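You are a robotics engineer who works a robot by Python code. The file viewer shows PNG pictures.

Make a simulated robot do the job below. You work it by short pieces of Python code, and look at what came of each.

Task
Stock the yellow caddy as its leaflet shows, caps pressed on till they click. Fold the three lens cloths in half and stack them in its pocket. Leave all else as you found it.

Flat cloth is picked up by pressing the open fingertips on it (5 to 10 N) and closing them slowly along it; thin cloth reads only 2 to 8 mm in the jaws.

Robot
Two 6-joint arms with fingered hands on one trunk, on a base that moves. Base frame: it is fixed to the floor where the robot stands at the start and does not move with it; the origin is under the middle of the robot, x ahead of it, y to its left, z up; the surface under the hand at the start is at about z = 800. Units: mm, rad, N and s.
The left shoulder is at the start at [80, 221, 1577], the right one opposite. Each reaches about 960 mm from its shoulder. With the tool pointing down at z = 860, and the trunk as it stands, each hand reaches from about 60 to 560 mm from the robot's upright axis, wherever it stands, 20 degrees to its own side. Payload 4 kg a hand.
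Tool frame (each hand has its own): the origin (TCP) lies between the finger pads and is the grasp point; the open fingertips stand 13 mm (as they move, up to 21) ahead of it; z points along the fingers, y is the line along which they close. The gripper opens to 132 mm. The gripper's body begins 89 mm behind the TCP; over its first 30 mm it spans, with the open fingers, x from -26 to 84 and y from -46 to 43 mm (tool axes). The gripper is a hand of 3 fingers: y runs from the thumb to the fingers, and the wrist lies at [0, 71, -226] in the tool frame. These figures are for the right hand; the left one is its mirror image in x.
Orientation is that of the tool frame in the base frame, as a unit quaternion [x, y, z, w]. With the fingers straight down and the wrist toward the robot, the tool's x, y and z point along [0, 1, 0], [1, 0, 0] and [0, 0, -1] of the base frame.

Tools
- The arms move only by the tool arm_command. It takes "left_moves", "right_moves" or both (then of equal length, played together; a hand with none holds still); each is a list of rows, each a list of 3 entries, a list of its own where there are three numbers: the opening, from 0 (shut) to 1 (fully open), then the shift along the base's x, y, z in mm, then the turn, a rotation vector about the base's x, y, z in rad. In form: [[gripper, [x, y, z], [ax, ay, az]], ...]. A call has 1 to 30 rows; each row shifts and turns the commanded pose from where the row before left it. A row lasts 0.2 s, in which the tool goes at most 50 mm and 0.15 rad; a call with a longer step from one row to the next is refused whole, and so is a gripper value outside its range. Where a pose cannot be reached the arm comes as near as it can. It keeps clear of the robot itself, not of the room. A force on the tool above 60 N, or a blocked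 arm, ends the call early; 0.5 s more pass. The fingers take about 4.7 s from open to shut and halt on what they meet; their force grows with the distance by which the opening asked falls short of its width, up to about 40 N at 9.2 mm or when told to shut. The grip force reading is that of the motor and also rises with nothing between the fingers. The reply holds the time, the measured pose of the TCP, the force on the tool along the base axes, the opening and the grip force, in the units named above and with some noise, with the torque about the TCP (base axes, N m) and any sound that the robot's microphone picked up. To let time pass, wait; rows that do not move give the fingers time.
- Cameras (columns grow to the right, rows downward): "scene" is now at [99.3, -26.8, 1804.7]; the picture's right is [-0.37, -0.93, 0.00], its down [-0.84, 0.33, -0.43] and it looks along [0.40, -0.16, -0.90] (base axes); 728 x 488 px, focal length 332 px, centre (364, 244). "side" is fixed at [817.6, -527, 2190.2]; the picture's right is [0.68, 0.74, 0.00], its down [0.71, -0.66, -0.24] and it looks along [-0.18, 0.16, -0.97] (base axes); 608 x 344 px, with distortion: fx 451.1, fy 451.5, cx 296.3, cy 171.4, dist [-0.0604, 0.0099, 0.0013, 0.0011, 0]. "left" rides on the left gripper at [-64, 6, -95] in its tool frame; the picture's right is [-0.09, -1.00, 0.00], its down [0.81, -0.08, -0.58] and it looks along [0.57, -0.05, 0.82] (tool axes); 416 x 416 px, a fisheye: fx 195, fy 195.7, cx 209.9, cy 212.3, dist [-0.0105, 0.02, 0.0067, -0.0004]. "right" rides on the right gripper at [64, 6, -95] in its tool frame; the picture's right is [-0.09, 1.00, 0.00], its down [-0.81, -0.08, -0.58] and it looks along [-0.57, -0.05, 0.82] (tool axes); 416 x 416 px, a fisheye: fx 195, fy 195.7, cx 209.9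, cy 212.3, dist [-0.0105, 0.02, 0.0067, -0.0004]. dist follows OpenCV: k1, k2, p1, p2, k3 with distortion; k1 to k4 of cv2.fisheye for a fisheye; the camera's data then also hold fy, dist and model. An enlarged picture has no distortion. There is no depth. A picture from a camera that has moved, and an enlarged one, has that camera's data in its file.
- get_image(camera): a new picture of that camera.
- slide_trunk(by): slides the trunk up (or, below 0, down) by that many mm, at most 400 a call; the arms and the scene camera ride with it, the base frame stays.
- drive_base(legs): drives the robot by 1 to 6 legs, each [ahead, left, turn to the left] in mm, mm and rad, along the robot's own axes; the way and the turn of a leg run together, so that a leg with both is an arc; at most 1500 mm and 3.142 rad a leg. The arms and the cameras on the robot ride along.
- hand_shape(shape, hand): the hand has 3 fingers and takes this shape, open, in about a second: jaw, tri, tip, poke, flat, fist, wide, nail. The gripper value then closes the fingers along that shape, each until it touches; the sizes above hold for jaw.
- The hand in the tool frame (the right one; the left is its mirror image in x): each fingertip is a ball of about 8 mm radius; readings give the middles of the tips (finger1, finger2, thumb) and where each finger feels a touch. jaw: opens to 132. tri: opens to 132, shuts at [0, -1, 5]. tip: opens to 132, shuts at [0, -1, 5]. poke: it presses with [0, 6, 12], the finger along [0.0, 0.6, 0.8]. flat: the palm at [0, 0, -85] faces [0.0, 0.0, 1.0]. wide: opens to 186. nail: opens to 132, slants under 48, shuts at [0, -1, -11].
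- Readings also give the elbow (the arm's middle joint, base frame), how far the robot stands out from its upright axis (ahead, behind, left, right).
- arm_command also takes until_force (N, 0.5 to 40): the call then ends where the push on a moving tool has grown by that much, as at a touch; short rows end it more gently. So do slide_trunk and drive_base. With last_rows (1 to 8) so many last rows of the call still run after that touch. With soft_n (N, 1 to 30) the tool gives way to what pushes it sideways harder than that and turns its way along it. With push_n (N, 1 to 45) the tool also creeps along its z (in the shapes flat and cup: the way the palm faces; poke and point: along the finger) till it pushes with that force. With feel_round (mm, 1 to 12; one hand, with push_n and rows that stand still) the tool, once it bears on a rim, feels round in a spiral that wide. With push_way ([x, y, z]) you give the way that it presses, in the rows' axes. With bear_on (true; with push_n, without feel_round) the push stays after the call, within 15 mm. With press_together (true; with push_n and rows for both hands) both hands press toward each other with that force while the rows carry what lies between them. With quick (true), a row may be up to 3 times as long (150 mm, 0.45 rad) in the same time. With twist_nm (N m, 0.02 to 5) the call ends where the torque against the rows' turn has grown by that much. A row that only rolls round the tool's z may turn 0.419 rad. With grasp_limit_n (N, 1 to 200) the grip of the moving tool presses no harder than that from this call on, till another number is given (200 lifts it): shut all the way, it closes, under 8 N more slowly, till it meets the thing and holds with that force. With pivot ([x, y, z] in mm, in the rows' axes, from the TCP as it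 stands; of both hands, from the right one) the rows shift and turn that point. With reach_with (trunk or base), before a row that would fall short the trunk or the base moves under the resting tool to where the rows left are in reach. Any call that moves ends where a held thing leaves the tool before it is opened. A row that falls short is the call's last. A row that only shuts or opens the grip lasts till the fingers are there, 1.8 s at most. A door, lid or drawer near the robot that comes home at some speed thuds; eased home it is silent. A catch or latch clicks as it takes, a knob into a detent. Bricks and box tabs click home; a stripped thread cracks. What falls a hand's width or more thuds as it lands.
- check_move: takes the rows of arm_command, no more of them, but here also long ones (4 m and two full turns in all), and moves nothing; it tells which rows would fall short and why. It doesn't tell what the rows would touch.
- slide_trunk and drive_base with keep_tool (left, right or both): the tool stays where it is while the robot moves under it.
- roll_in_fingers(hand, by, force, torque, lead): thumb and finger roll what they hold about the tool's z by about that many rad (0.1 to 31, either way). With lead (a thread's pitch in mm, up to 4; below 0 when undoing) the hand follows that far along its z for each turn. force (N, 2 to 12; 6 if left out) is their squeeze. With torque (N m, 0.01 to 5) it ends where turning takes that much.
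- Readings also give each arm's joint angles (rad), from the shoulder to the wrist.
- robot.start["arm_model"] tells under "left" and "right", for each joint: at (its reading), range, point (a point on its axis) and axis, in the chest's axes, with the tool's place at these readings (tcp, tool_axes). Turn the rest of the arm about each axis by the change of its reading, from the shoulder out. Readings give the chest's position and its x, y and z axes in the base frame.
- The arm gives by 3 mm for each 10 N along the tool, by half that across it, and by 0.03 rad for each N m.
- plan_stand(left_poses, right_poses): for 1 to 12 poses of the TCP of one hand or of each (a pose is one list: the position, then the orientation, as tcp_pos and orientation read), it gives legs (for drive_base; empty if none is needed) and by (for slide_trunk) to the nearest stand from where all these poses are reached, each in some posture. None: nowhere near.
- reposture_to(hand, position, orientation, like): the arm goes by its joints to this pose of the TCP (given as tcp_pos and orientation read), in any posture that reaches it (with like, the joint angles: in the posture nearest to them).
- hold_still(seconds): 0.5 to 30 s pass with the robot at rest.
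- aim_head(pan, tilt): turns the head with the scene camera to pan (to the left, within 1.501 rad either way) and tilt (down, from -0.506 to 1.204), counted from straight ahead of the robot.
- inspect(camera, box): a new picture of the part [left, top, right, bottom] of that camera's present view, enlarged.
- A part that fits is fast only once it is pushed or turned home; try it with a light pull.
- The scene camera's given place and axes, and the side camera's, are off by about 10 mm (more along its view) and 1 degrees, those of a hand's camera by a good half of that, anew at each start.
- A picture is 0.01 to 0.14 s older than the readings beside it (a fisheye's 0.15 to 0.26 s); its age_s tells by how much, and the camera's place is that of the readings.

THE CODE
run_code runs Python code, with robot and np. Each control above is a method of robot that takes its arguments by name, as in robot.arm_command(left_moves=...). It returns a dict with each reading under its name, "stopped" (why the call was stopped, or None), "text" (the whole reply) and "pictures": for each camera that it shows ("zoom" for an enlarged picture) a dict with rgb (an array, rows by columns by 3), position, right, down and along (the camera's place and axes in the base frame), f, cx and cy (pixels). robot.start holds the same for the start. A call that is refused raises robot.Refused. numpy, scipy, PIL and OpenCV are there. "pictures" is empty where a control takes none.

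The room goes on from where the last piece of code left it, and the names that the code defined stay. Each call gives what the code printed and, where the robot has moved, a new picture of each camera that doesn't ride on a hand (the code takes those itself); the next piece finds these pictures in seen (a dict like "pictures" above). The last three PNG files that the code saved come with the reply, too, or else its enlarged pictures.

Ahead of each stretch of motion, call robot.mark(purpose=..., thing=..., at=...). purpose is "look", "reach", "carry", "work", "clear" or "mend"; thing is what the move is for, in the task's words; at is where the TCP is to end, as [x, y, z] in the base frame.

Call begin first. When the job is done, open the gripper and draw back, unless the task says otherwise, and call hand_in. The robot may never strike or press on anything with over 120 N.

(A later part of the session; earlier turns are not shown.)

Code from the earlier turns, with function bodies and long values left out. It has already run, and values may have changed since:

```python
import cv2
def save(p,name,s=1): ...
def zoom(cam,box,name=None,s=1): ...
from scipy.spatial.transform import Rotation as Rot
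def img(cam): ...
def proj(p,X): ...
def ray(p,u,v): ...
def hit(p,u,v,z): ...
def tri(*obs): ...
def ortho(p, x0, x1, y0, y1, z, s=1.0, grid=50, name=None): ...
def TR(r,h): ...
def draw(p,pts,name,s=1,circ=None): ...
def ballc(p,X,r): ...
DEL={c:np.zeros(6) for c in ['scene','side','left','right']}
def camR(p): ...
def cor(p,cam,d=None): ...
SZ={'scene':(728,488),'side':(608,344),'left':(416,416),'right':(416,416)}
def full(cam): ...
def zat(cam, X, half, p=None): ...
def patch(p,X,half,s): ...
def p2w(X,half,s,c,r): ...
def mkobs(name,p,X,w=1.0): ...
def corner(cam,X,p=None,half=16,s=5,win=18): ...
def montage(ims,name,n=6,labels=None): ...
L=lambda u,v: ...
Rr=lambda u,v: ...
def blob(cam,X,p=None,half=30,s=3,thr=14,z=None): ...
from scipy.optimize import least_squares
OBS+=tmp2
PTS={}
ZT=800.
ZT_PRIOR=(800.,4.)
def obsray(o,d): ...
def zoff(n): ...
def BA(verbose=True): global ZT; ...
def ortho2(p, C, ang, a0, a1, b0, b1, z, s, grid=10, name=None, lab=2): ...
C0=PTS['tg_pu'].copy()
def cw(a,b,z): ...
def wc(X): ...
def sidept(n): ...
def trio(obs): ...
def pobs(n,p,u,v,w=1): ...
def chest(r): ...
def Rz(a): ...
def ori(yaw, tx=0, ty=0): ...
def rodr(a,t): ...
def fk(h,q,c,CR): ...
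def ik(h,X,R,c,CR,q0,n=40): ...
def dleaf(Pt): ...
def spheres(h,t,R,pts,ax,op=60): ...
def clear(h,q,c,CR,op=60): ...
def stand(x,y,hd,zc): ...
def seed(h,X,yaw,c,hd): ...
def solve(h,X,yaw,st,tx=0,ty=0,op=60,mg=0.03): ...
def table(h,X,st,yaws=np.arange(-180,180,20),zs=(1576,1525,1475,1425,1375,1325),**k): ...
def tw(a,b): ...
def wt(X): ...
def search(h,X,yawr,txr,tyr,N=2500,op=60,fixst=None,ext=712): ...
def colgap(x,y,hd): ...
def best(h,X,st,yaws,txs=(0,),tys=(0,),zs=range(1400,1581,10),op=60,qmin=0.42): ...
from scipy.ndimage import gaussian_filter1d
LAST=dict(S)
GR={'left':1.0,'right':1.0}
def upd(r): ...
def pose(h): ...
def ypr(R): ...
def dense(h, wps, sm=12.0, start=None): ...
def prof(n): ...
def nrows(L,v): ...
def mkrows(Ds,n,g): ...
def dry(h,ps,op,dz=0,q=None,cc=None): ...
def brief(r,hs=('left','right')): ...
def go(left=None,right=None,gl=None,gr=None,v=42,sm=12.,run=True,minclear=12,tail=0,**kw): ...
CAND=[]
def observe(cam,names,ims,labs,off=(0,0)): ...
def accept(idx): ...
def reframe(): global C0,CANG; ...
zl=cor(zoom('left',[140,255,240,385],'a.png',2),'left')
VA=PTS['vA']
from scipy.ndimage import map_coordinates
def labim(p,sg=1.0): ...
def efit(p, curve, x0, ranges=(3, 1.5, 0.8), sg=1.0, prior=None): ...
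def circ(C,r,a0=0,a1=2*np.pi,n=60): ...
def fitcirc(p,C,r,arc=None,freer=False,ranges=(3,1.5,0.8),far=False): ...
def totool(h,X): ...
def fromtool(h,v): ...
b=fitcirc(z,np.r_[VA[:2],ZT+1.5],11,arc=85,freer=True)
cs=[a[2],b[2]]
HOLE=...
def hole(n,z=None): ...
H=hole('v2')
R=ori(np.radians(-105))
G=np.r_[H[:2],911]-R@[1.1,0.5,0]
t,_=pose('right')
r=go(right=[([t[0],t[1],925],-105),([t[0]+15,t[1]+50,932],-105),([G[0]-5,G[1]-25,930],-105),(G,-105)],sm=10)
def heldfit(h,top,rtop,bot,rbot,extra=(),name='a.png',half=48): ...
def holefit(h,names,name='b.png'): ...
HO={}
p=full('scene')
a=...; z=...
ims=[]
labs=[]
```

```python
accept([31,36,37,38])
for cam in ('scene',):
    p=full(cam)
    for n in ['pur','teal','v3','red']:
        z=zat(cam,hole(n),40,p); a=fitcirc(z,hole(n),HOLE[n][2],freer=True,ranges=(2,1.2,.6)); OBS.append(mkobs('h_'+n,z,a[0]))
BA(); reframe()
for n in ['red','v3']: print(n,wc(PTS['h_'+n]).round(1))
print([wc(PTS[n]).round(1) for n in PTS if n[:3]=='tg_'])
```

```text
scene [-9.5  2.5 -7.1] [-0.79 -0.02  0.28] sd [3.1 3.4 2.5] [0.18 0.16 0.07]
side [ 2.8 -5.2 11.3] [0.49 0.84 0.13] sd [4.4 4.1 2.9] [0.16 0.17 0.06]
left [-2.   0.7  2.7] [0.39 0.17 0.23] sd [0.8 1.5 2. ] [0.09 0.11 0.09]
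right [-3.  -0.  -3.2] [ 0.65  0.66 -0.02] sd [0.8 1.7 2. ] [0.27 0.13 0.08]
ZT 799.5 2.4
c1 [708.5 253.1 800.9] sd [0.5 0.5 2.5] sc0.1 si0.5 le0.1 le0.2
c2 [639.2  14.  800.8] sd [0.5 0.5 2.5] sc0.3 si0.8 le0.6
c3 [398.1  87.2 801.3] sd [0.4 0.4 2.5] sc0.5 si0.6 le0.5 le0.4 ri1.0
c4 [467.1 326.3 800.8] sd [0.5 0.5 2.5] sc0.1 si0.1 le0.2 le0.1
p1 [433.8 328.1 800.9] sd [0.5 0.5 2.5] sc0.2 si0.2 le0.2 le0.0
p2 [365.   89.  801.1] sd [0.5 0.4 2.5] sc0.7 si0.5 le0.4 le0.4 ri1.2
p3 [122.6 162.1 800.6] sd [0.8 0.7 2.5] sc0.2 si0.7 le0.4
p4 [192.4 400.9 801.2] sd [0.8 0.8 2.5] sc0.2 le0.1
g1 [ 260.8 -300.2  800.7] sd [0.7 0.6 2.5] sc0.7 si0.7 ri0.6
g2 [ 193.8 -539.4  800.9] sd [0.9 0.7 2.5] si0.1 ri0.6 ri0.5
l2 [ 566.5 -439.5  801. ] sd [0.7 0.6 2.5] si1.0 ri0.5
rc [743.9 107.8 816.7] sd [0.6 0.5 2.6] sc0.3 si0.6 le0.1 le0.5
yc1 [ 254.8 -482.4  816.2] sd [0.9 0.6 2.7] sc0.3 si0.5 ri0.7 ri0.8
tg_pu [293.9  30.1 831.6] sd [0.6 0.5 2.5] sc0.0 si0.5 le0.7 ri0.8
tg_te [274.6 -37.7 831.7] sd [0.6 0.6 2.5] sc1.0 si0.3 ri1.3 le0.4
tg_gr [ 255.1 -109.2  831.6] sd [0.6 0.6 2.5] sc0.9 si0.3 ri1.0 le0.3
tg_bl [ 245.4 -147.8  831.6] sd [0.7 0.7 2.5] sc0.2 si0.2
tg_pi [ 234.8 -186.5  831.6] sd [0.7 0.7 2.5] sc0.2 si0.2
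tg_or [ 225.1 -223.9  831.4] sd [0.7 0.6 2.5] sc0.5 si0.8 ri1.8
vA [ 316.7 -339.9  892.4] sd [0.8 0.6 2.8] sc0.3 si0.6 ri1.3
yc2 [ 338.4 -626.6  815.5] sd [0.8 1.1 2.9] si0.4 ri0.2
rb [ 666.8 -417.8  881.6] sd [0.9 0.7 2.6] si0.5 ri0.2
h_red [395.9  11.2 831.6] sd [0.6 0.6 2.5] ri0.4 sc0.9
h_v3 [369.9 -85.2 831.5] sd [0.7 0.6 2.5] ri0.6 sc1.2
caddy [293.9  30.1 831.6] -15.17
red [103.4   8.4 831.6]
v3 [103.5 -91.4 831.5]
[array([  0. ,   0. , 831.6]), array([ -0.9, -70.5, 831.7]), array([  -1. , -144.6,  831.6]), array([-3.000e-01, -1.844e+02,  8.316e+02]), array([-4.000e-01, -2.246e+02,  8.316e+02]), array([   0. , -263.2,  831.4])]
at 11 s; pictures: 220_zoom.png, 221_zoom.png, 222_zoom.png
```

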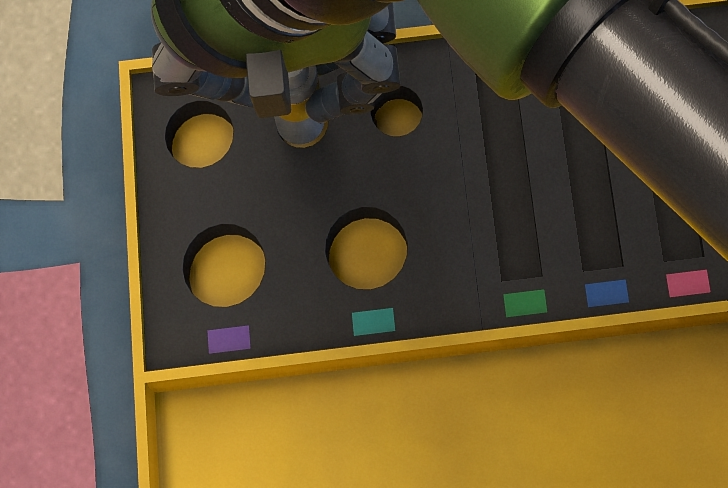

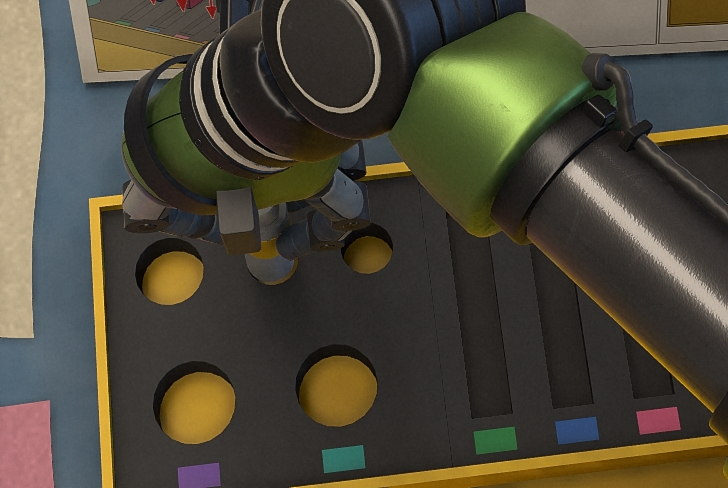

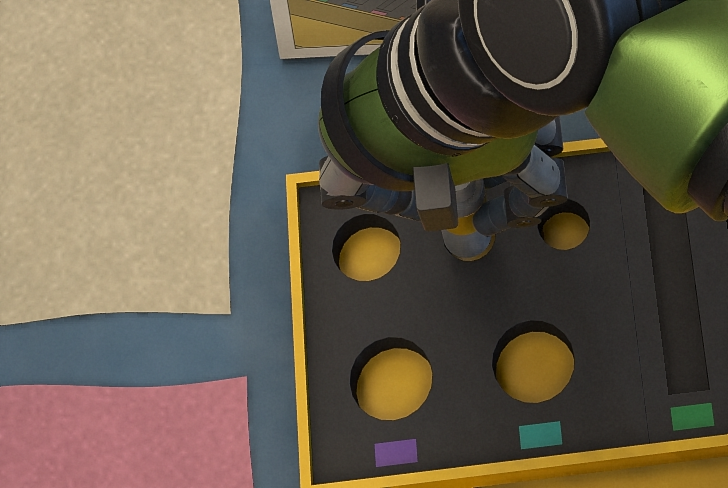

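```python
from collections import Counter
from scipy.sparse import lil_matrix
VIEW={}
def vkey(cam,pos):
    for k in VIEW:
        if k[0]==cam and np.linalg.norm(np.array(k[1])-pos)<0.8: return k
    return None
def cor(p,cam,d=None):
    raw=p.get('raw',p); k=vkey(cam,raw['position'])
    d=(DEL[cam]+(VIEW[k] if k else 0)) if d is None else d
    R=camR(raw); q=dict(p); q['raw']=raw; q['cam']=cam
    q['position']=raw['position']+R@d[:3]; q['right'],q['down'],q['along']=(R@Rot.from_rotvec(d[3:]).as_matrix()).T
    return q
SIG={'scene':0.3,'side':0.35,'left':0.3,'right':0.3}
def BA(verbose=True):
    global ZT
    cnt=Counter(o['n'] for o in OBS); names=[n for n in cnt if cnt[n]>=2]; ob=[o for o in OBS if o['n'] in names]; cams=list(DEL)
    for o in ob:
        if o['cam']!='side' and vkey(o['cam'],o['pos']) is None: VIEW[(o['cam'],tuple(o['pos']))]=np.zeros(6)
    vs=list(VIEW); nv=len(vs)
    for n in names:
        if n not in PTS:
            o=[o for o in ob if o['n']==n][0]; c,d=obsray(o,DEL[o['cam']]); PTS[n]=c+d*(830-c[2])/d[2]
    x0=np.concatenate([DEL[c] for c in cams]+[[ZT]]+[VIEW[k] for k in vs]+[PTS[n] for n in names]); o0=25+6*nv
    ci=np.array([cams.index(o['cam']) for o in ob]); ni=np.array([names.index(o['n']) for o in ob]); vi=np.array([nv if o['cam']=='side' else vs.index(vkey(o['cam'],o['pos'])) for o in ob])
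    OP=np.array([o['pos'] for o in ob]); OR=np.array([o['R'] for o in ob]); OD=np.array([o['d'] for o in ob]); OW=np.array([o['w']/SIG[o['cam']] for o in ob])
    VS=np.array([[.3,.3,.3,.0005,.0005,.0005] if k[0]=='scene' else [.7,.7,.7,.002,.002,.002] for k in vs])
    def geo(x):
        D=x[:24].reshape(4,6); V=np.vstack([x[25:o0].reshape(-1,6),np.zeros(6)]); X=x[o0:].reshape(-1,3); T=D[ci]+V[vi]
        C=OP+np.einsum('nij,nj->ni',OR,T[:,:3]); d=np.einsum('nij,nj->ni',OR,Rot.from_rotvec(T[:,3:]).apply(OD))
        return np.cross(X[ni]-C,d),D,X,V[:-1]
    zi=[i for i,n in enumerate(names) if zoff(n) is not None]; zo=np.array([zoff(names[i]) for i in zi]); tg=[i for i,n in enumerate(names) if n[:3]=='tg_' or n[:2]=='h_']; to=np.array([0.5*(names[i][0]=='h') for i in tg])
    DS=np.array([(8,8,12,.014,.014,.014) if c in('scene','side') else (3.5,3.5,5,.008,.008,.008) for c in cams])
    def res(x):
        e,D,X,V=geo(x); zz=X[tg,2]+to
        return np.concatenate([(e*OW[:,None]).ravel(),(D/DS).ravel(),(V/VS).ravel(),[(x[24]-ZT_PRIOR[0])/ZT_PRIOR[1]],(X[zi,2]-x[24]-zo)/0.5,(zz-zz.mean())/0.2])
    s=least_squares(res,x0,loss='soft_l1',f_scale=2,x_scale='jac'); x=s.x
    e,D,X,V=geo(x); sd=np.sqrt(np.diag(np.linalg.inv(s.jac.T@s.jac))); ZT=x[24]; en=np.linalg.norm(e,axis=1)
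    for i,c in enumerate(cams): DEL[c]=D[i].copy(); print(c,D[i,:3].round(1),np.degrees(D[i,3:]).round(2),'sd',sd[6*i:6*i+3].round(1))
    for i,k in enumerate(vs):
        VIEW[k]=V[i].copy()
        if verbose: print(' view',k[0],np.round(k[1]),V[i,:3].round(1),np.degrees(V[i,3:]).round(2))
    print('ZT',round(ZT,1),sd[24].round(1),'max res',en.max().round(2),ob[en.argmax()]['n'],ob[en.argmax()]['cam'])
    for i,n in enumerate(names):
        PTS[n]=X[i].copy()
        if verbose: print(n,X[i].round(1),' '.join(ob[k]['cam'][:2]+'%.1f'%en[k] for k in np.where(ni==i)[0]))
BA(); reframe()
for n in ['red','v3']: print(n,wc(PTS['h_'+n]).round(1))
print([wc(PTS[n]).round(1).tolist() for n in PTS if n[:3]=='tg_'])
save(np.zeros((8,8,3)),'a.png')
```

```text
scene [-4.   0.4 -5.3] [-0.86 -0.31  0.28] sd [1.9 2.3 2.7]
side [-0.  -8.6 11.7] [0.36 0.95 0.1 ] sd [3.  2.6 3.2]
left [-2.2  0.6  1.7] [0.32 0.22 0.15] sd [0.8 1.5 2.1]
right [-3.8 -1.5 -3.9] [0.31 0.82 0.04] sd [0.9 1.6 2.1]
 view scene [  99.  -27. 1805.] [ 0.1  0.  -0. ] [-0.    0.01 -0.  ]
 view left [ 605.  157. 1034.] [-0.1  0.2  0.3] [ 0.02 -0.06  0.  ]
 view right [ 462. -440. 1035.] [-0.4 -0.   0.4] [ 0.   -0.03 -0.11]
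 view right [ 375. -365. 1031.] [-0.7 -0.7 -0. ] [ 0.08 -0.07  0.02]
 view left [ 591.  303. 1196.] [ 0.  -0.1 -0.3] [-0.    0.07  0.01]
 view right [ 440.  -60. 1006.] [ 1.2  0.7 -0.4] [-0.07  0.17  0.08]
 view scene [  97.  -25. 1805.] [-0.1 -0.   0. ] [ 0.   -0.01  0.  ]
ZT 799.8 2.4 max res 0.23 l2 side
c1 [709.  253.3 801.3] sc0.1 si0.1 le0.1 le0.1
c2 [639.9  13.8 801.3] sc0.0 si0.2 le0.1
c3 [398.2  86.3 801.3] sc0.0 si0.0 le0.0 le0.1 ri0.1
c4 [467.3 326.1 801.2] sc0.1 si0.1 le0.0 le0.1
p1 [434.  327.8 801.2] sc0.1 si0.1 le0.1 le0.1
p2 [364.9  88.2 801.2] sc0.2 si0.1 le0.1 le0.1 ri0.1
p3 [123.2 160.9 801.3] sc0.1 si0.1 le0.0
p4 [192.5 400.4 801.6] sc0.1 le0.1
g1 [ 262.  -300.   800.9] sc0.2 si0.0 ri0.2
g2 [ 194.6 -539.2  801.3] si0.1 ri0.1 ri0.0
l2 [ 565.7 -439.3  801.1] si0.2 ri0.2
rc [744.5 107.9 817.4] sc0.0 si0.0 le0.1 le0.1
yc1 [ 255.9 -482.1  817. ] sc0.1 si0.1 ri0.1 ri0.1
tg_pu [294.3  28.9 833.1] sc0.1 si0.1 le0.1 ri0.0
tg_te [276.  -38.6 833.1] sc0.1 si0.1 ri0.1 le0.1
tg_gr [ 256.6 -110.   833.1] sc0.1 si0.2 ri0.1 le0.1
tg_bl [ 246.2 -148.6  833.1] sc0.1 si0.1
tg_pi [ 235.7 -187.2  833.1] sc0.0 si0.1
tg_or [ 225.6 -224.8  833.1] sc0.0 si0.1 ri0.1
vA [ 317.7 -339.9  893.1] sc0.0 si0.0 ri0.0
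yc2 [ 338.4 -626.2  816.5] si0.2 ri0.1
rb [ 666.4 -417.1  880.6] si0.1 ri0.0
h_red [395.8  10.  832.6] ri0.0 sc0.0
h_v3 [369.8 -86.3 832.6] ri0.1 sc0.1
caddy [294.3  28.9 833.1] -15.15
red [102.9   8.3 832.6]
v3 [103.  -91.5 832.6]
[[0.0, 0.0, 833.1], [-0.1, -69.9, 833.1], [-0.1, -143.9, 833.1], [0.0, -183.8, 833.1], [-0.1, -223.9, 833.1], [-0.0, -262.8, 833.1]]
at 11 s; pictures: a.png
```

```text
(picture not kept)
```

```python
HOLE={'red':(102.9,8.2,17.1),'v2':(103,-43.7,13.1),'v3':(103,-91.6,13.1),'pur':(36,0,20.05),'teal':(36,-69.9,20.05)}
tp,bt=heldfit('right',[1.0,2.7,-25.3],7.3,[0.3,-0.4,65.9],11.9,[circ(hole('v2'),13.1)[0]]); H=hole('v2'); print(H.round(1),(H-bt).round(1),(tp-bt).round(1))
```

```text
top [380.7 -42.6 936.5] [  0.8   3.5 -25.3] 0.23 bot [379.  -41.1 845.3] [-1.1  2.4 65.9] 0.08
[382.3 -40.2 832.6] [  3.3   0.9 -12.7] [ 1.7 -1.4 91.2]
at 11 s; pictures: a.png
```

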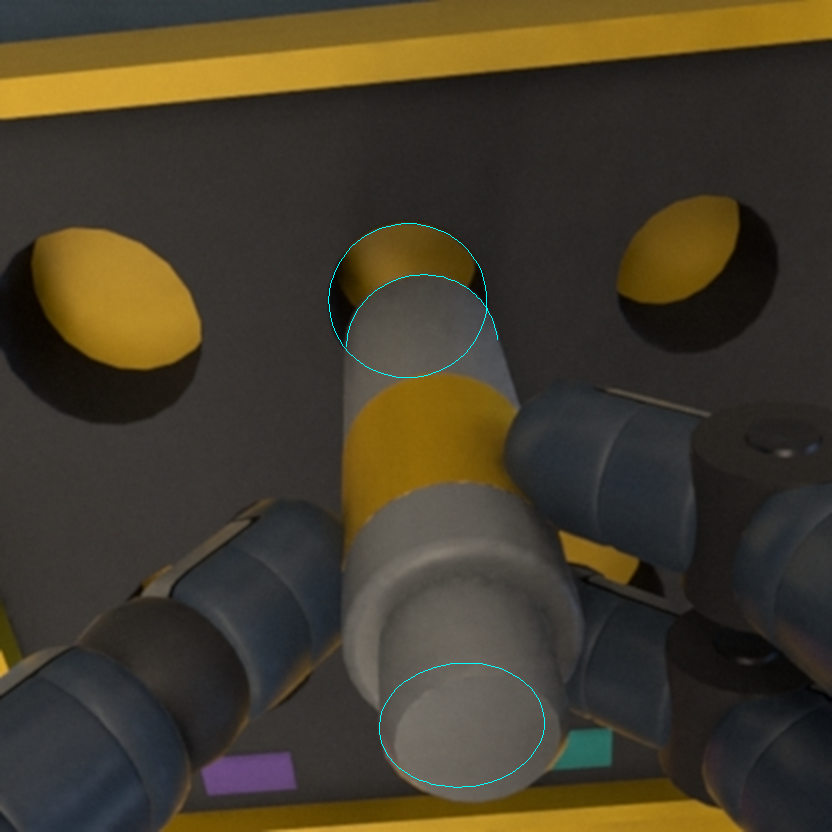

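```python
def rows(h,steps,g=None,**kw):
    g=GR[h] if g is None else g; GR[h]=g
    r=upd(robot.arm_command(**{h+'_moves':[[g,[float(a) for a in s[:3]],[float(a) for a in (list(s[3:]) or [0,0,0])]] for s in steps]},**kw)); brief(r,[h]); return r
r=rows('right',[(2,0.8,-2),(1.3,0.4,-4)]+[(0,0,-5)]*6+[(0,0,-2.5)]*3,until_force=4)
z=zat('right',fromtool('right',[0,0,20]),48); draw(z,[circ(hole('v2'),13.1)[0]],'a.png',2);
```

```text
STOPPED: stopped in row 11 (right hand): the force on the tool changed by as much as was asked; the commanded pose now lies on the row's line, as far along as the tool got
right [385.4 -38.1 875. ] ypr [-1.051e+02 -1.000e-01 -1.000e-01] F [0.3, -1.1, 0.3] T [0.14, 0.09, 0.02] w 17.4 gf 9.8 q [-0.38, -0.16, 0.0, 1.55, 0.64, -1.03, 1.98]
t 14.2 chest [3.5, 0.6, 1576.4] base [1.2, 0.3, 0.002] ['right_touch: [[8.2, 11.8, 4.8], [-6.6, 10.3, 5.3], [1.3, -10.5, 2.6]]', "right joints allow a turn about the tool's z of: [0.698, -1.92]", "stopped in row 11 (right hand): the force on the tool changed by as much as was asked; the commanded pose now lies on the row's line, as far along as the tool got"]
at 14 s; pictures: scene, side, a.png
```

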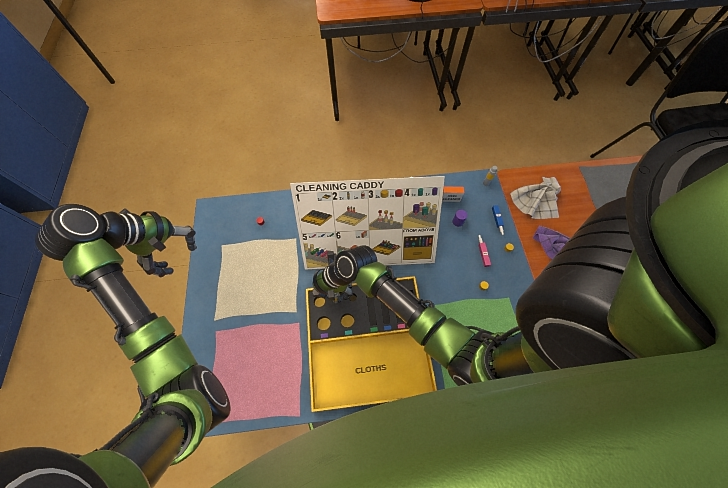

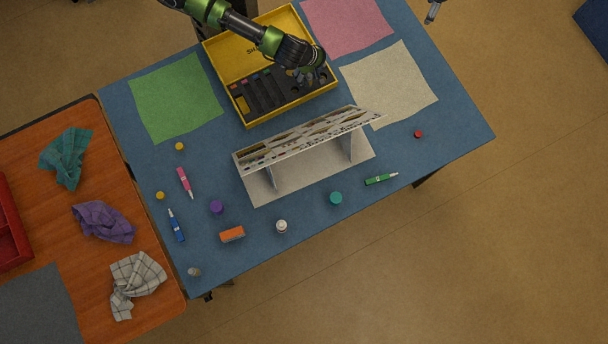

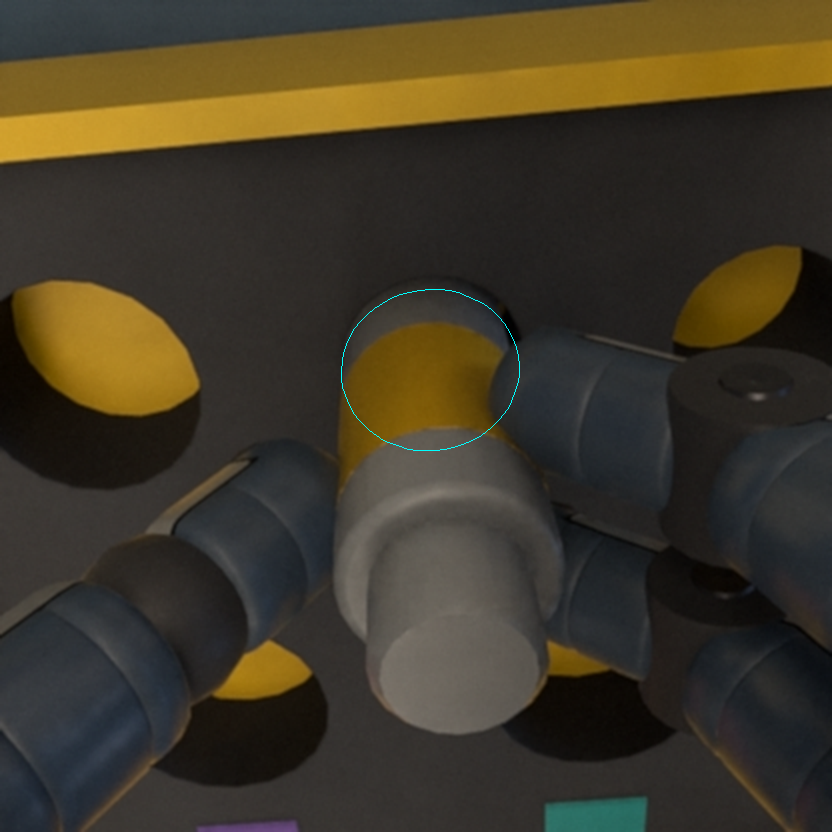

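```python
robot.mark(purpose='clear',thing='yellow bottle (near)',at=[385,-38,950])
r=rows('right',[(0,0,0)],g=0.29)
t,_=pose('right')
W=[([t[0],t[1],940],-105),([350,-120,990],-112),([250,-380,1040],-140),([150,-560,1050],-160)]
_=go(right=W,gr=0.42,run=False,sm=15)
```

```text
right [384.4 -38.2 874.9] ypr [-1.051e+02 -1.000e-01 -1.000e-01] F [0.5, -0.5, -0.1] T [0.07, 0.06, 0.01] w 38.4 gf 0.1 q [-0.38, -0.16, 0.0, 1.55, 0.64, -1.03, 1.98]
t 15.4 chest [3.0, 0.7, 1576.5] base [1.2, 0.3, 0.002] ['left_mean force: [0.11, -0.2, 0.18]', 'right_mean force: [0.39, -0.77, 0.14]', "right joints allow a turn about the tool's z of: [0.698, -1.92]"]
right rows 19 unreached [14, 15, 16, 17, 18] clear 107 sph 13 j6min -2.01 j4min 1.58 qend [ 1.56 -0.02  0.    1.92  0.74 -2.01  1.54]
check: right hand would fall short: row 9, 10, 11, 12, 13, 14, 15, 16, 17, 18, 19 (row 9: the arm would meet the robot's body; short by 35.0 mm and 0.052 rad; no clear posture reaches the last pose from here; it does with the base 0.0 mm ahead and 100.0 to the left; it does with the tool turned by [-0.105, -0.244, 0.0] rad about the base axes; with reach_with the robot looks for a place from which the ro
at 15 s; pictures: scene, side
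```

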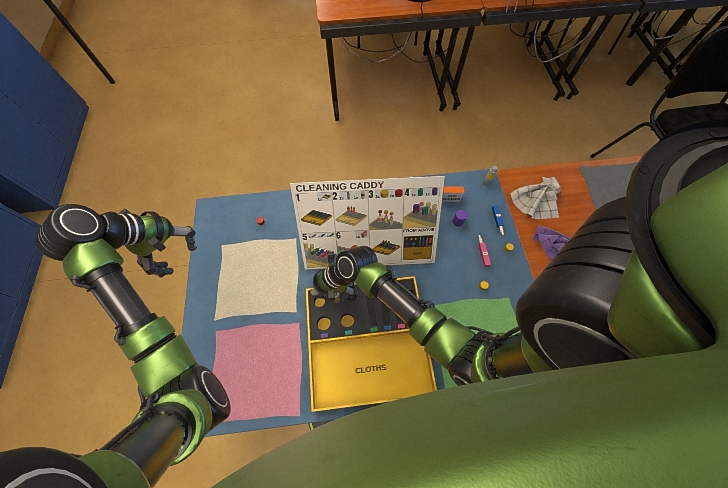

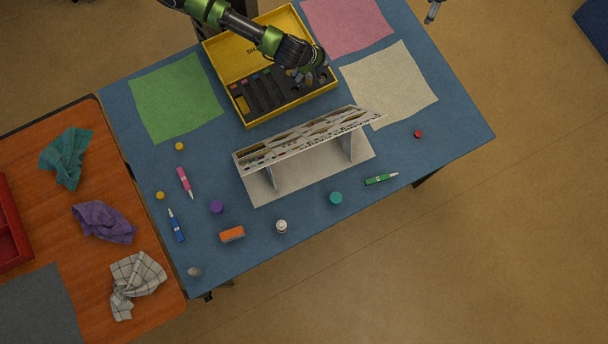

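```python
def chk(h,RW):
    print(robot.check_move(**{h+'_moves':RW[h][:30]})['text'][:600])
W=[([t[0],t[1],935],-105),([375,-130,960],-106),([355,-380,975],-118),([280,-550,1010],-150),([185,-640,1045],-172)]
_=go(right=W,gr=0.42,run=False,sm=15)
```

```text
right rows 21 unreached [] clear 81 sph 13 j6min -1.85 j4min 1.58 qend [ 1.49  0.15  0.    1.7   0.72 -1.82  1.71]
check: every row is in reach
right fingertips at the last pose, as now bent (base frame): [[160.0, -656.0, 1039.0], [157.0, -632.0, 1040.0], [213.0, -636.0, 1041.0]]
at 15 s; pictures: scene, side
```

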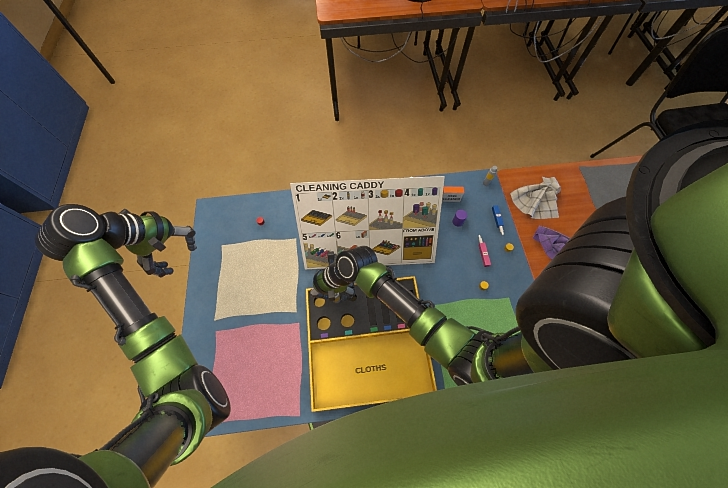

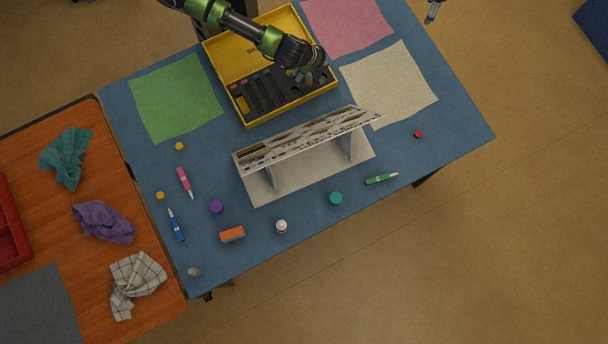

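```python
print('cabinet corner',hit(zl,145,30,0).round(),hit(zl,82,78,0).round())
robot.mark(purpose='reach',thing='yellow bottle (far)',at=[593,-695,868])
r=go(right=W,gr=0.42,sm=15)
F={c:full(c) for c in SZ}
save(F['right'],'a.png',2)
z=zoom('left',[130,250,330,400],'b.png',2)
```

```text
cabinet corner [-990.   37.    0.] [-1518.   186.     0.]
right rows 21 unreached [] clear 81 sph 13 j6min -1.85 j4min 1.58 qend [ 1.49  0.15  0.    1.7   0.72 -1.82  1.71]
check: every row is in reach
right fingertips at the last pose, as now bent (base frame): [[160.0, -656.0, 1039.0], [157.0, -632.0, 1040.0], [213.0, -636.0, 1041.0]]
right [ 185.3 -640.6 1044.6] ypr [-1.718e+02  4.000e-01 -1.000e-01] F [0.7, -0.1, -0.1] T [0.02, 0.11, 0.0] w 55.8 gf 0.1 q [1.5, 0.14, 0.0, 1.71, 0.73, -1.83, 1.71]
t 20.6 chest [2.4, -1.1, 1576.5] base [1.2, 0.3, 0.002] ["right joints allow a turn about the tool's z of: [1.222, -0.175]"]
at 21 s; pictures: scene, side, a.png, b.png
```

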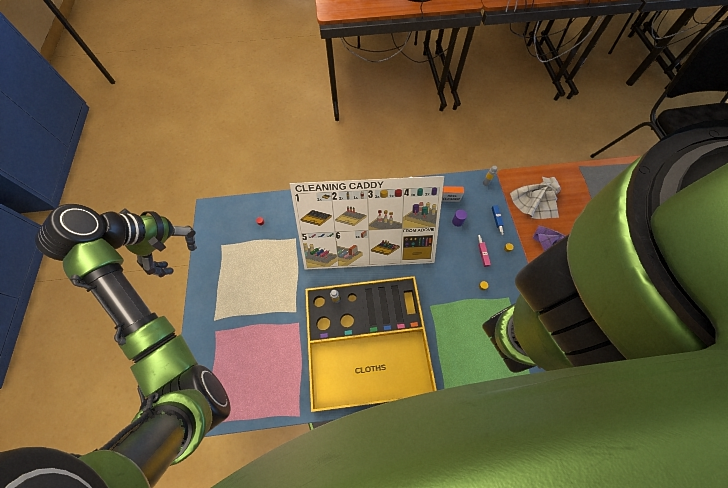

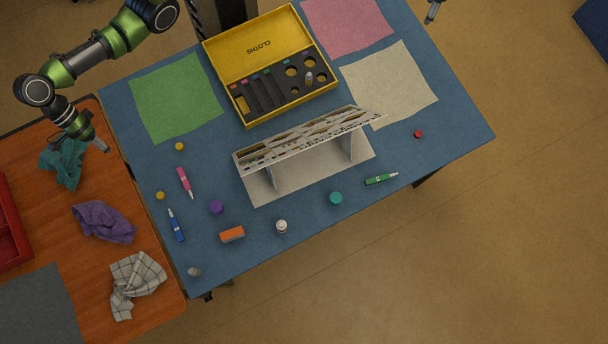

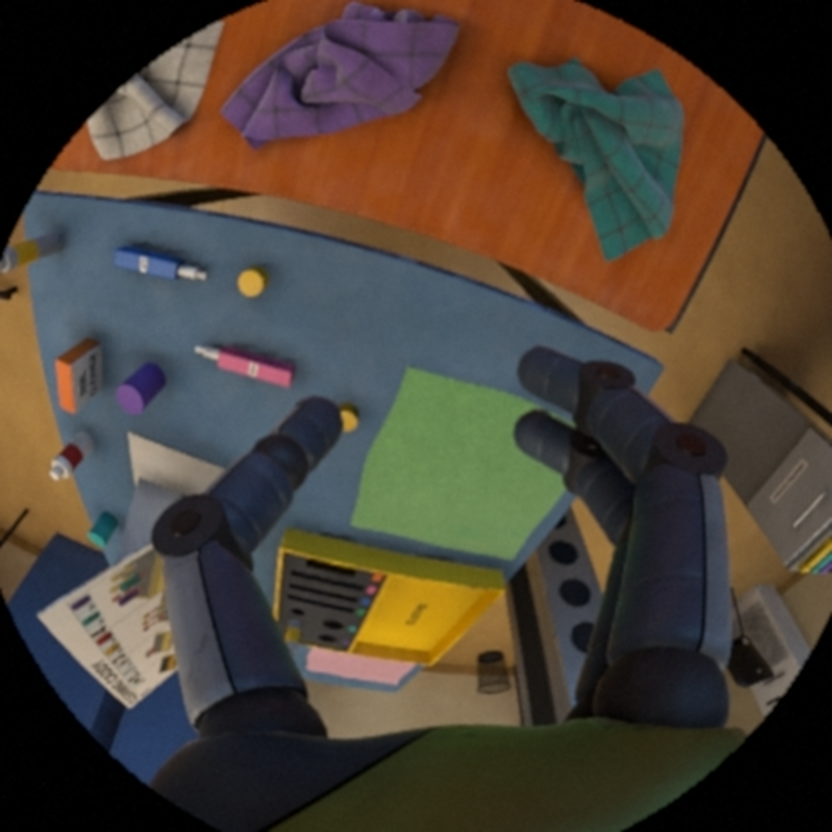

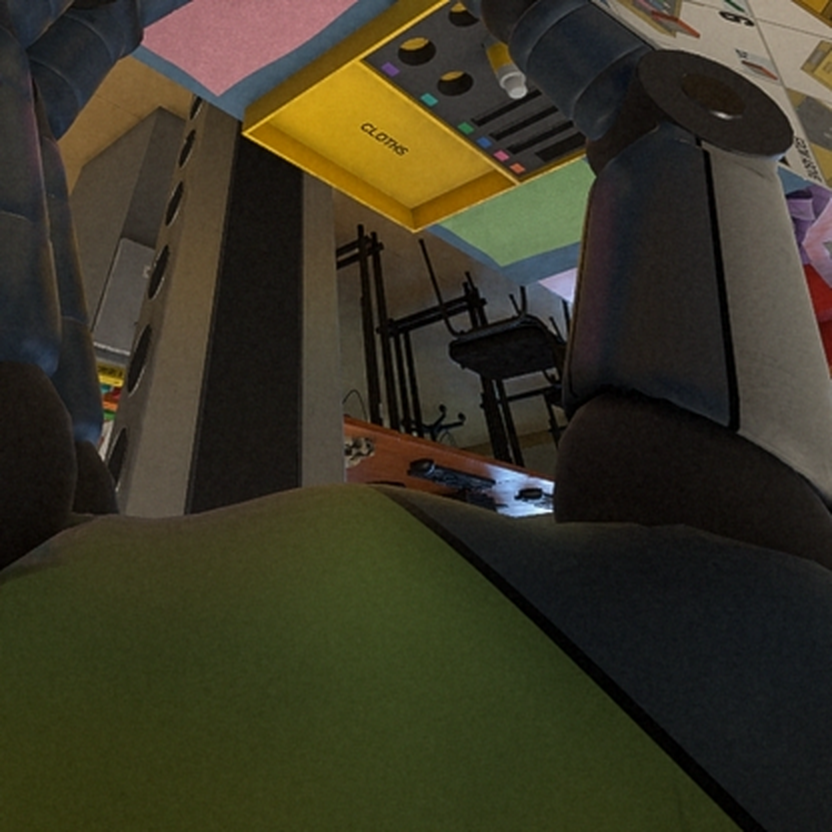

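```python
PTS['vB']=np.array([593,-696,893.]); PTS['pur']=np.array([491,-520,851.]); PTS['teal']=np.array([716,-240,851.])
PTS['g3']=hit(F['right'],516/2,558/2,801); PTS['g4']=hit(F['side'],127.5,81,801)
ims=[];labs=[];n0=len(CAND)
observe('scene',['vB','pur','yc1','yc2','g1','g2'],ims,labs)
observe('side',['vB','pur','teal','g3','g4'],ims,labs)
observe('right',['vB','pur','teal','rb','yc2','g1','g2','g3','l2','tg_or'],ims,labs)
montage(ims,'a.png',7,labs)
```

```text
40 scene vB [0.2 2. ] 14.9
41 scene pur [ 0.1 -1.7] 37.0
42 scene yc1 [ 0.2 -0.1] 23.1
43 scene yc2 [ 0.5 -0.2] 23.1
44 scene g1 [0.3 0.1] 0
45 scene g2 [ 0.5 -0.1] 0
46 side vB [0.3 2.5] 15.0
47 side pur [-0.1 -1.3] 37.0
48 side teal [-0.5  0.1] 36.5
49 side g3 [6.1 5.2] 0
50 side g4 [-0.7 -1.1] 0
51 right vB [-2.7  3.4] 13.9
52 right pur [-2.4  0.6] 36.8
53 right teal [-2.2  2.8] 35.9
54 right rb [-1.6  2.1] 12.4
55 right yc2 [-2.3  1.8] 22.5
56 right g1 [-3.2  2.1] 0
57 right g2 [-2.8  1.6] 0
58 right g3 [3.2 6.9] 0
59 right l2 [-1.2  2.6] 0
60 right tg_or [-3.2  2.2] 14.3
at 21 s; pictures: a.png
```

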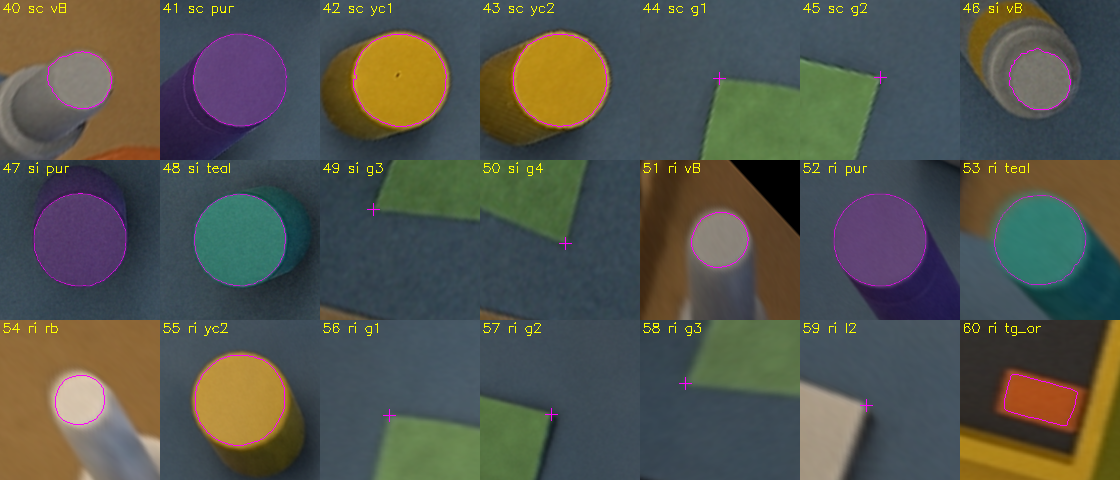

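```python
accept(range(40,61)); g4=PTS['g4']+[-0.7,-1.1,0]; BA(False); reframe(); PTS['g4']=g4
for n in ['vB','rb','pur','teal','yc1','yc2','rc','g3']: print(n,PTS[n].round(1))
r=upd(robot.drive_base(legs=[[-35,-78,0.38]])); brief(r)
ims=[];labs=[];n0=len(CAND)
observe('scene',['c1','c3','p1','p2','tg_pu','tg_or','g1','yc1','pur'],ims,labs); montage(ims,'a.png',5,labs)
```

```text
scene [-4.4  0.1 -5.3] [-0.92 -0.29  0.41] sd [1.4 2.  2.4]
side [-3.2 -8.8 12.3] [0.37 1.06 0.24] sd [2.2 2.1 2.7]
left [-2.3  0.4  1.5] [0.31 0.14 0.27] sd [0.8 1.5 2. ]
right [-4.7 -1.4 -3.6] [0.29 0.75 0.18] sd [0.6 1.5 2. ]
ZT 799.9 2.4 max res 0.23 vA right
caddy [294.3  29.7 833.1] -15.3
vB [ 591.1 -693.8  892.3]
rb [ 665.2 -417.5  880.6]
pur [ 489.3 -521.   851. ]
teal [ 714.7 -240.3  850.8]
yc1 [ 254.6 -481.2  816.8]
yc2 [ 336.9 -625.2  816.8]
rc [744.6 107.5 817.4]
g3 [  22.  -225.5  801.2]
left [ 382.4  366.7 1100.9] ypr [ 1.367e+02 -0.000e+00  1.000e-01] F [0.0, 0.1, -0.2] T [-0.01, -0.02, 0.0] w 52.7 gf 0.0 q [0.26, 0.21, 0.0, 1.8, 0.71, -1.79, 1.98]
right [ 390.2 -608.6 1045.3] ypr [-150.3    0.3   -0. ] F [0.7, -0.3, 0.1] T [0.05, 0.11, 0.01] w 55.8 gf 0.1 q [1.49, 0.14, 0.0, 1.71, 0.73, -1.83, 1.71]
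t 22.4 chest [-15.8, -81.8, 1576.5] base [-16.7, -84.3, 0.378] []
61 scene c1 [-0.3 -0.1] 0
62 scene c3 [-0.1 -0.4] 0
63 scene p1 [-0.2 -0.2] 0
64 scene p2 [-0.4 -0.4] 0
65 scene tg_pu [-0.2 -0.4] 15.7
66 scene tg_or [-0.3 -0.4] 15.4
67 scene g1 [-0.2 -0.4] 0
68 scene yc1 [ 1.1 -0.7] 2.0
69 scene pur [ 0.  -0.6] 36.9
at 22 s; pictures: scene, side, a.png
```

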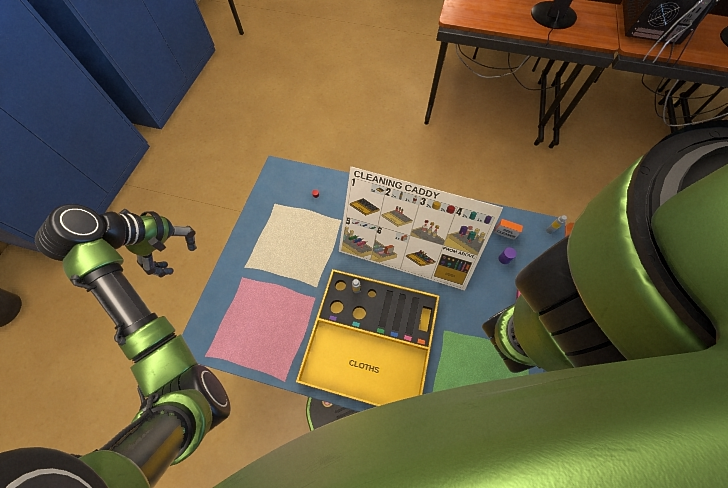

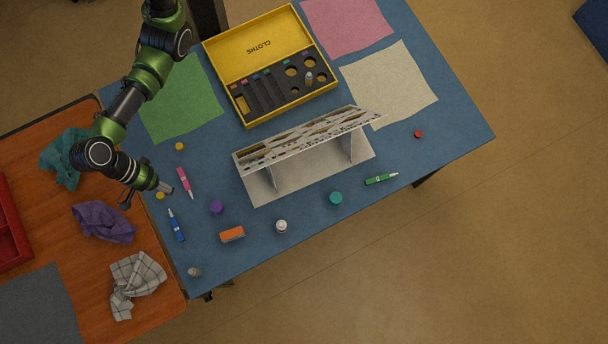

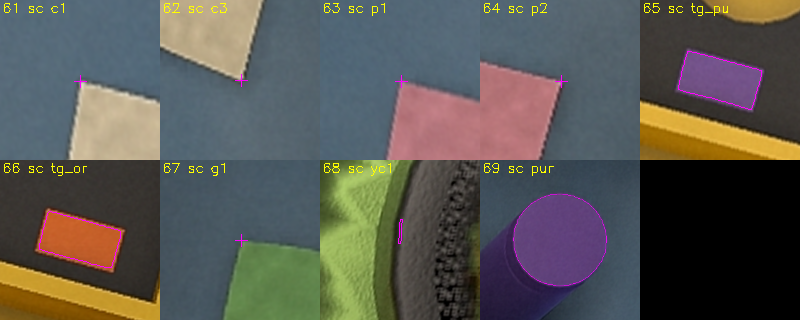

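```python
SR=tuple(LAST['robot x, y, heading']); CR=np.eye(3)
LA=np.array([523,19,800.]); LB=np.array([384,-379,800.]); LC=np.array([662,-29,1067.])
LU=(LB-LA); LW=np.linalg.norm(LU); LU/=LW; LV=(LC-LA)-((LC-LA)@LU)*LU; LH=np.linalg.norm(LV); LV/=LH; LN=np.cross(LU,LV)
Y=np.arange(-180,0,10); Z=(1520,1500,1480,1460,1440)
table('right',[591,-694,868],SR,yaws=Y,zs=Z)
table('right',[665,-417.5,856],SR,yaws=Y,zs=Z)
table('right',[715,-240,845],SR,yaws=Y,zs=Z)
table('right',hole('v3',912).round(),SR,yaws=Y,zs=Z)
table('right',hole('red',900).round(),SR,yaws=Y,zs=Z)
table('right',[330,-300,920],SR,yaws=Y,zs=Z)
z=zat('side',(LC+[530,-426,1067])/2,170); draw(z,[np.array([LA,LB,LB+LV*LH,LC,LA])],'a.png',2);
```

```text
right [591, -694, 868] (-16.7, -84.3, 0.378)
      -180 -170 -160 -150 -140 -130 -120 -110 -100  -90  -80  -70  -60  -50  -40  -30  -20  -10
1520     .    .    .    .    .    .    .    .    .    .    .    .    .    .    .    .    .    .
1500   144  154    .    .    .    .    .    .    .    .    .    .    .    .    .    .    .    .
1480   137  142  150    .    .    .    .    .    .    .    .    .    .    .    .    .    .    .
1460   130  134  139  147    .    .    .    .    .    .    .    .    .    .    .    .    .    .
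1440   124  128  132  137  144    .    .    .    .    .    .    .    .    .    .    .    .    .
right [665, -417.5, 856] (-16.7, -84.3, 0.378)
      -180 -170 -160 -150 -140 -130 -120 -110 -100  -90  -80  -70  -60  -50  -40  -30  -20  -10
1520   -25  -22  -17  -11   -7    0   10   20   33    .    .    .    .    .    .    .    .    .
1500   -28  -26  -21  -17  -13   -6    2    9   18   29    .    .    .    .    .    .    .    .
1480   -32  -28  -23  -23  -19  -11   -6    0    6   14   25   36    .    .    .    .    .    .
1460   -35  -31  -26  -28  -24  -15  -14   -6   -4    2   10   16   21    .    .    .    .    .
1440   -37  -33  -30  -33  -28  -21  -21  -13  -14   -8   -2    2    3    7    .    .    .    .
right [715, -240, 845] (-16.7, -84.3, 0.378)
      -180 -170 -160 -150 -140 -130 -120 -110 -100  -90  -80  -70  -60  -50  -40  -30  -20  -10
1520     .  -32  -28  -21  -14   -8    1   14    .    .    .    .    .    .    .    .    .    .
1500     .  -36  -31  -24  -21  -15   -5    3   15    .    .    .    .    .    .    .    .    .
1480     .  -39  -34  -27  -27  -21  -11   -6    3   12    .    .    .    .    .    .    .    .
1460     .  -42  -36  -31  -33  -26  -19  -15   -6   -1   10    .    .    .    .    .    .    .
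1440     .  -44  -37  -34  -38  -29  -26  -22  -16  -13   -3    6   16    .    .    .    .    .
right [369. -86. 912.] (-16.7, -84.3, 0.378)
      -180 -170 -160 -150 -140 -130 -120 -110 -100  -90  -80  -70  -60  -50  -40  -30  -20  -10
1520   107  109  112  116    .  123  120  118  118  119  114  109  105  101   99    .    .    .
1500   107  109  112  116    .  123  120  118  118  119  114  109  105  101   99    .    .    .
1480   107  109  112  116    .  123  120  118  118  119  114  109  105  101    .    .    .    .
1460   107  109  112  116    .  123  120  118  118  119  114  109  105  101    .    .    .    .
1440   107  109  112  116    .  123  120  118  118  119  114  109  105    .    .    .    .    .
right [396.  10. 900.] (-16.7, -84.3, 0.378)
      -180 -170 -160 -150 -140 -130 -120 -110 -100  -90  -80  -70  -60  -50  -40  -30  -20  -10
1520   106  109  112  116  121    .  119  117  117  119  113  109  104  101   98   97   96    .
1500   106  109  112  116    .    .  119  117  117  119  113  109  104  101   98   97    .    .
1480   106  109  112  116    .    .  119  117  117  119  113  109  104  101   98   97    .    .
1460   106  109  112  116    .    .  119  117  117  119  113  109  104  101   98    .    .    .
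1440   106  109  112  116    .    .  119  117  117  119  113  109  104  101   98    .    .    .
right [330, -300, 920] (-16.7, -84.3, 0.378)
      -180 -170 -160 -150 -140 -130 -120 -110 -100  -90  -80  -70  -60  -50  -40  -30  -20  -10
1520    81   83   86   91   95   98   94   92   92   93    .    .    .    .    .    .    .    .
1500    81   83   86   91   95   98   94   92   92    .    .    .    .    .    .    .    .    .
1480    81   83   86   91   95   98   94   92   92    .    .    .    .    .    .    .    .    .
1460    81   83   86   91   95   98   94   92    .    .    .    .    .    .    .    .    .    .
1440    81   83   86   91   95   98   94   92    .    .    .    .    .    .    .    .    .    .
at 22 s; pictures: a.png
```

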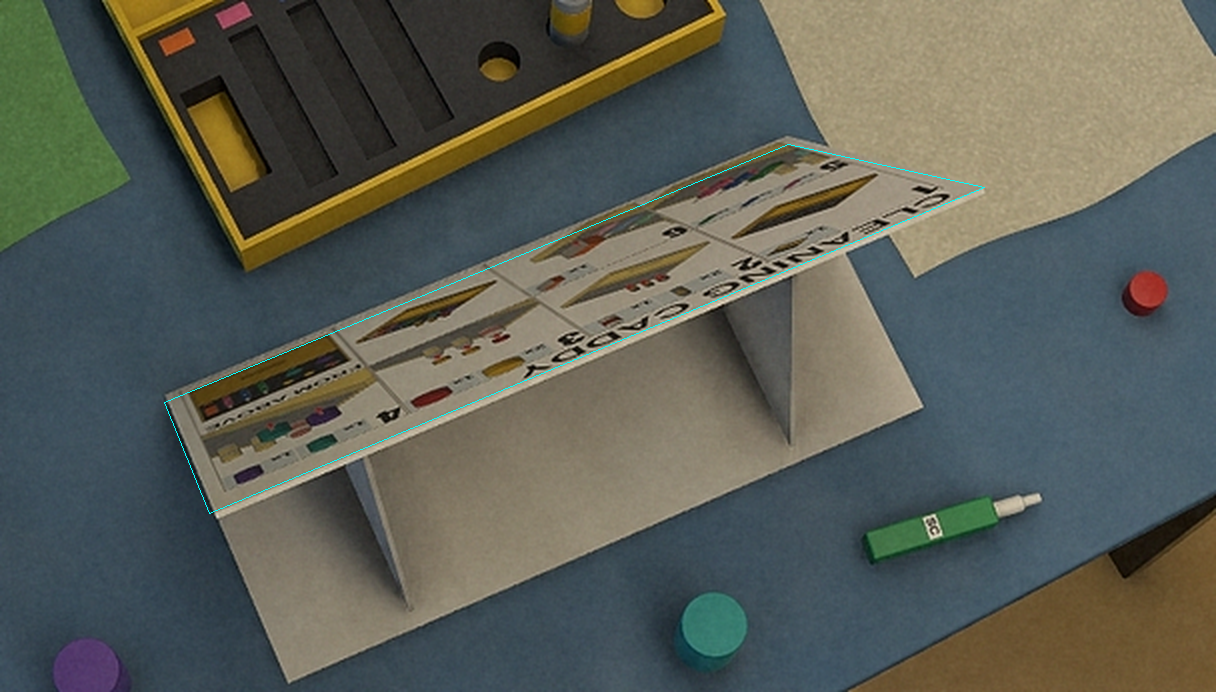

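```python
r=upd(robot.slide_trunk(by=-96)); brief(r,['right'])
VB=PTS['vB']; R=ori(np.radians(-170)); G=np.r_[VB[:2],925]-R@[0.8,1.2,0]
r=go(right=[([520,-665,950],-163),(G,-170)],gr=0.42)
ims=[];labs=[];n0=len(CAND)
observe('right',['vB','pur','rb','l2'],ims,labs); montage(ims,'b.png',4,labs)
p=full('right'); draw(p,[PTS['vB'],pose('right')[0]],'a.png',2);
```

```text
right [ 389.9 -610.1  949.3] ypr [-150.2    0.4    0. ] F [0.2, -0.1, 0.6] T [0.0, 0.05, 0.02] w 55.8 gf 0.1 q [1.5, 0.14, 0.0, 1.72, 0.74, -1.83, 1.71]
t 24.1 chest [-15.6, -83.7, 1480.5] base [-16.7, -84.6, 0.378] []
right rows 8 unreached [] clear 146 sph 8 j6min -1.79 j4min 0.92 qend [ 1.23  0.62  0.    0.92  0.63 -1.21  1.99]
check: every row is in reach
right fingertips at the last pose, as now bent (base frame): [[559.0, -710.0, 920.0], [556.0, -686.0, 920.0], [629.0, -686.0, 921.0]]
right [ 591.9 -692.2  924.1] ypr [-170.    -0.3   -0.4] F [0.2, 0.0, 0.5] T [-0.01, 0.05, 0.01] w 55.8 gf 0.0 q [1.24, 0.61, 0.0, 0.94, 0.63, -1.23, 1.99]
t 26.3 chest [-15.0, -84.1, 1480.5] base [-16.7, -84.5, 0.378] ["right joints allow a turn about the tool's z of: [0.698, -0.698]"]
70 right vB [ 0.5 -0.8] 14.2
71 right pur [ 1.5 -0.7] 37.0
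72 right rb [ 1.7 -1. ] 12.7
73 right l2 [ 4.7 -2.6] 0
at 26 s; pictures: scene, side, b.png, a.png
```

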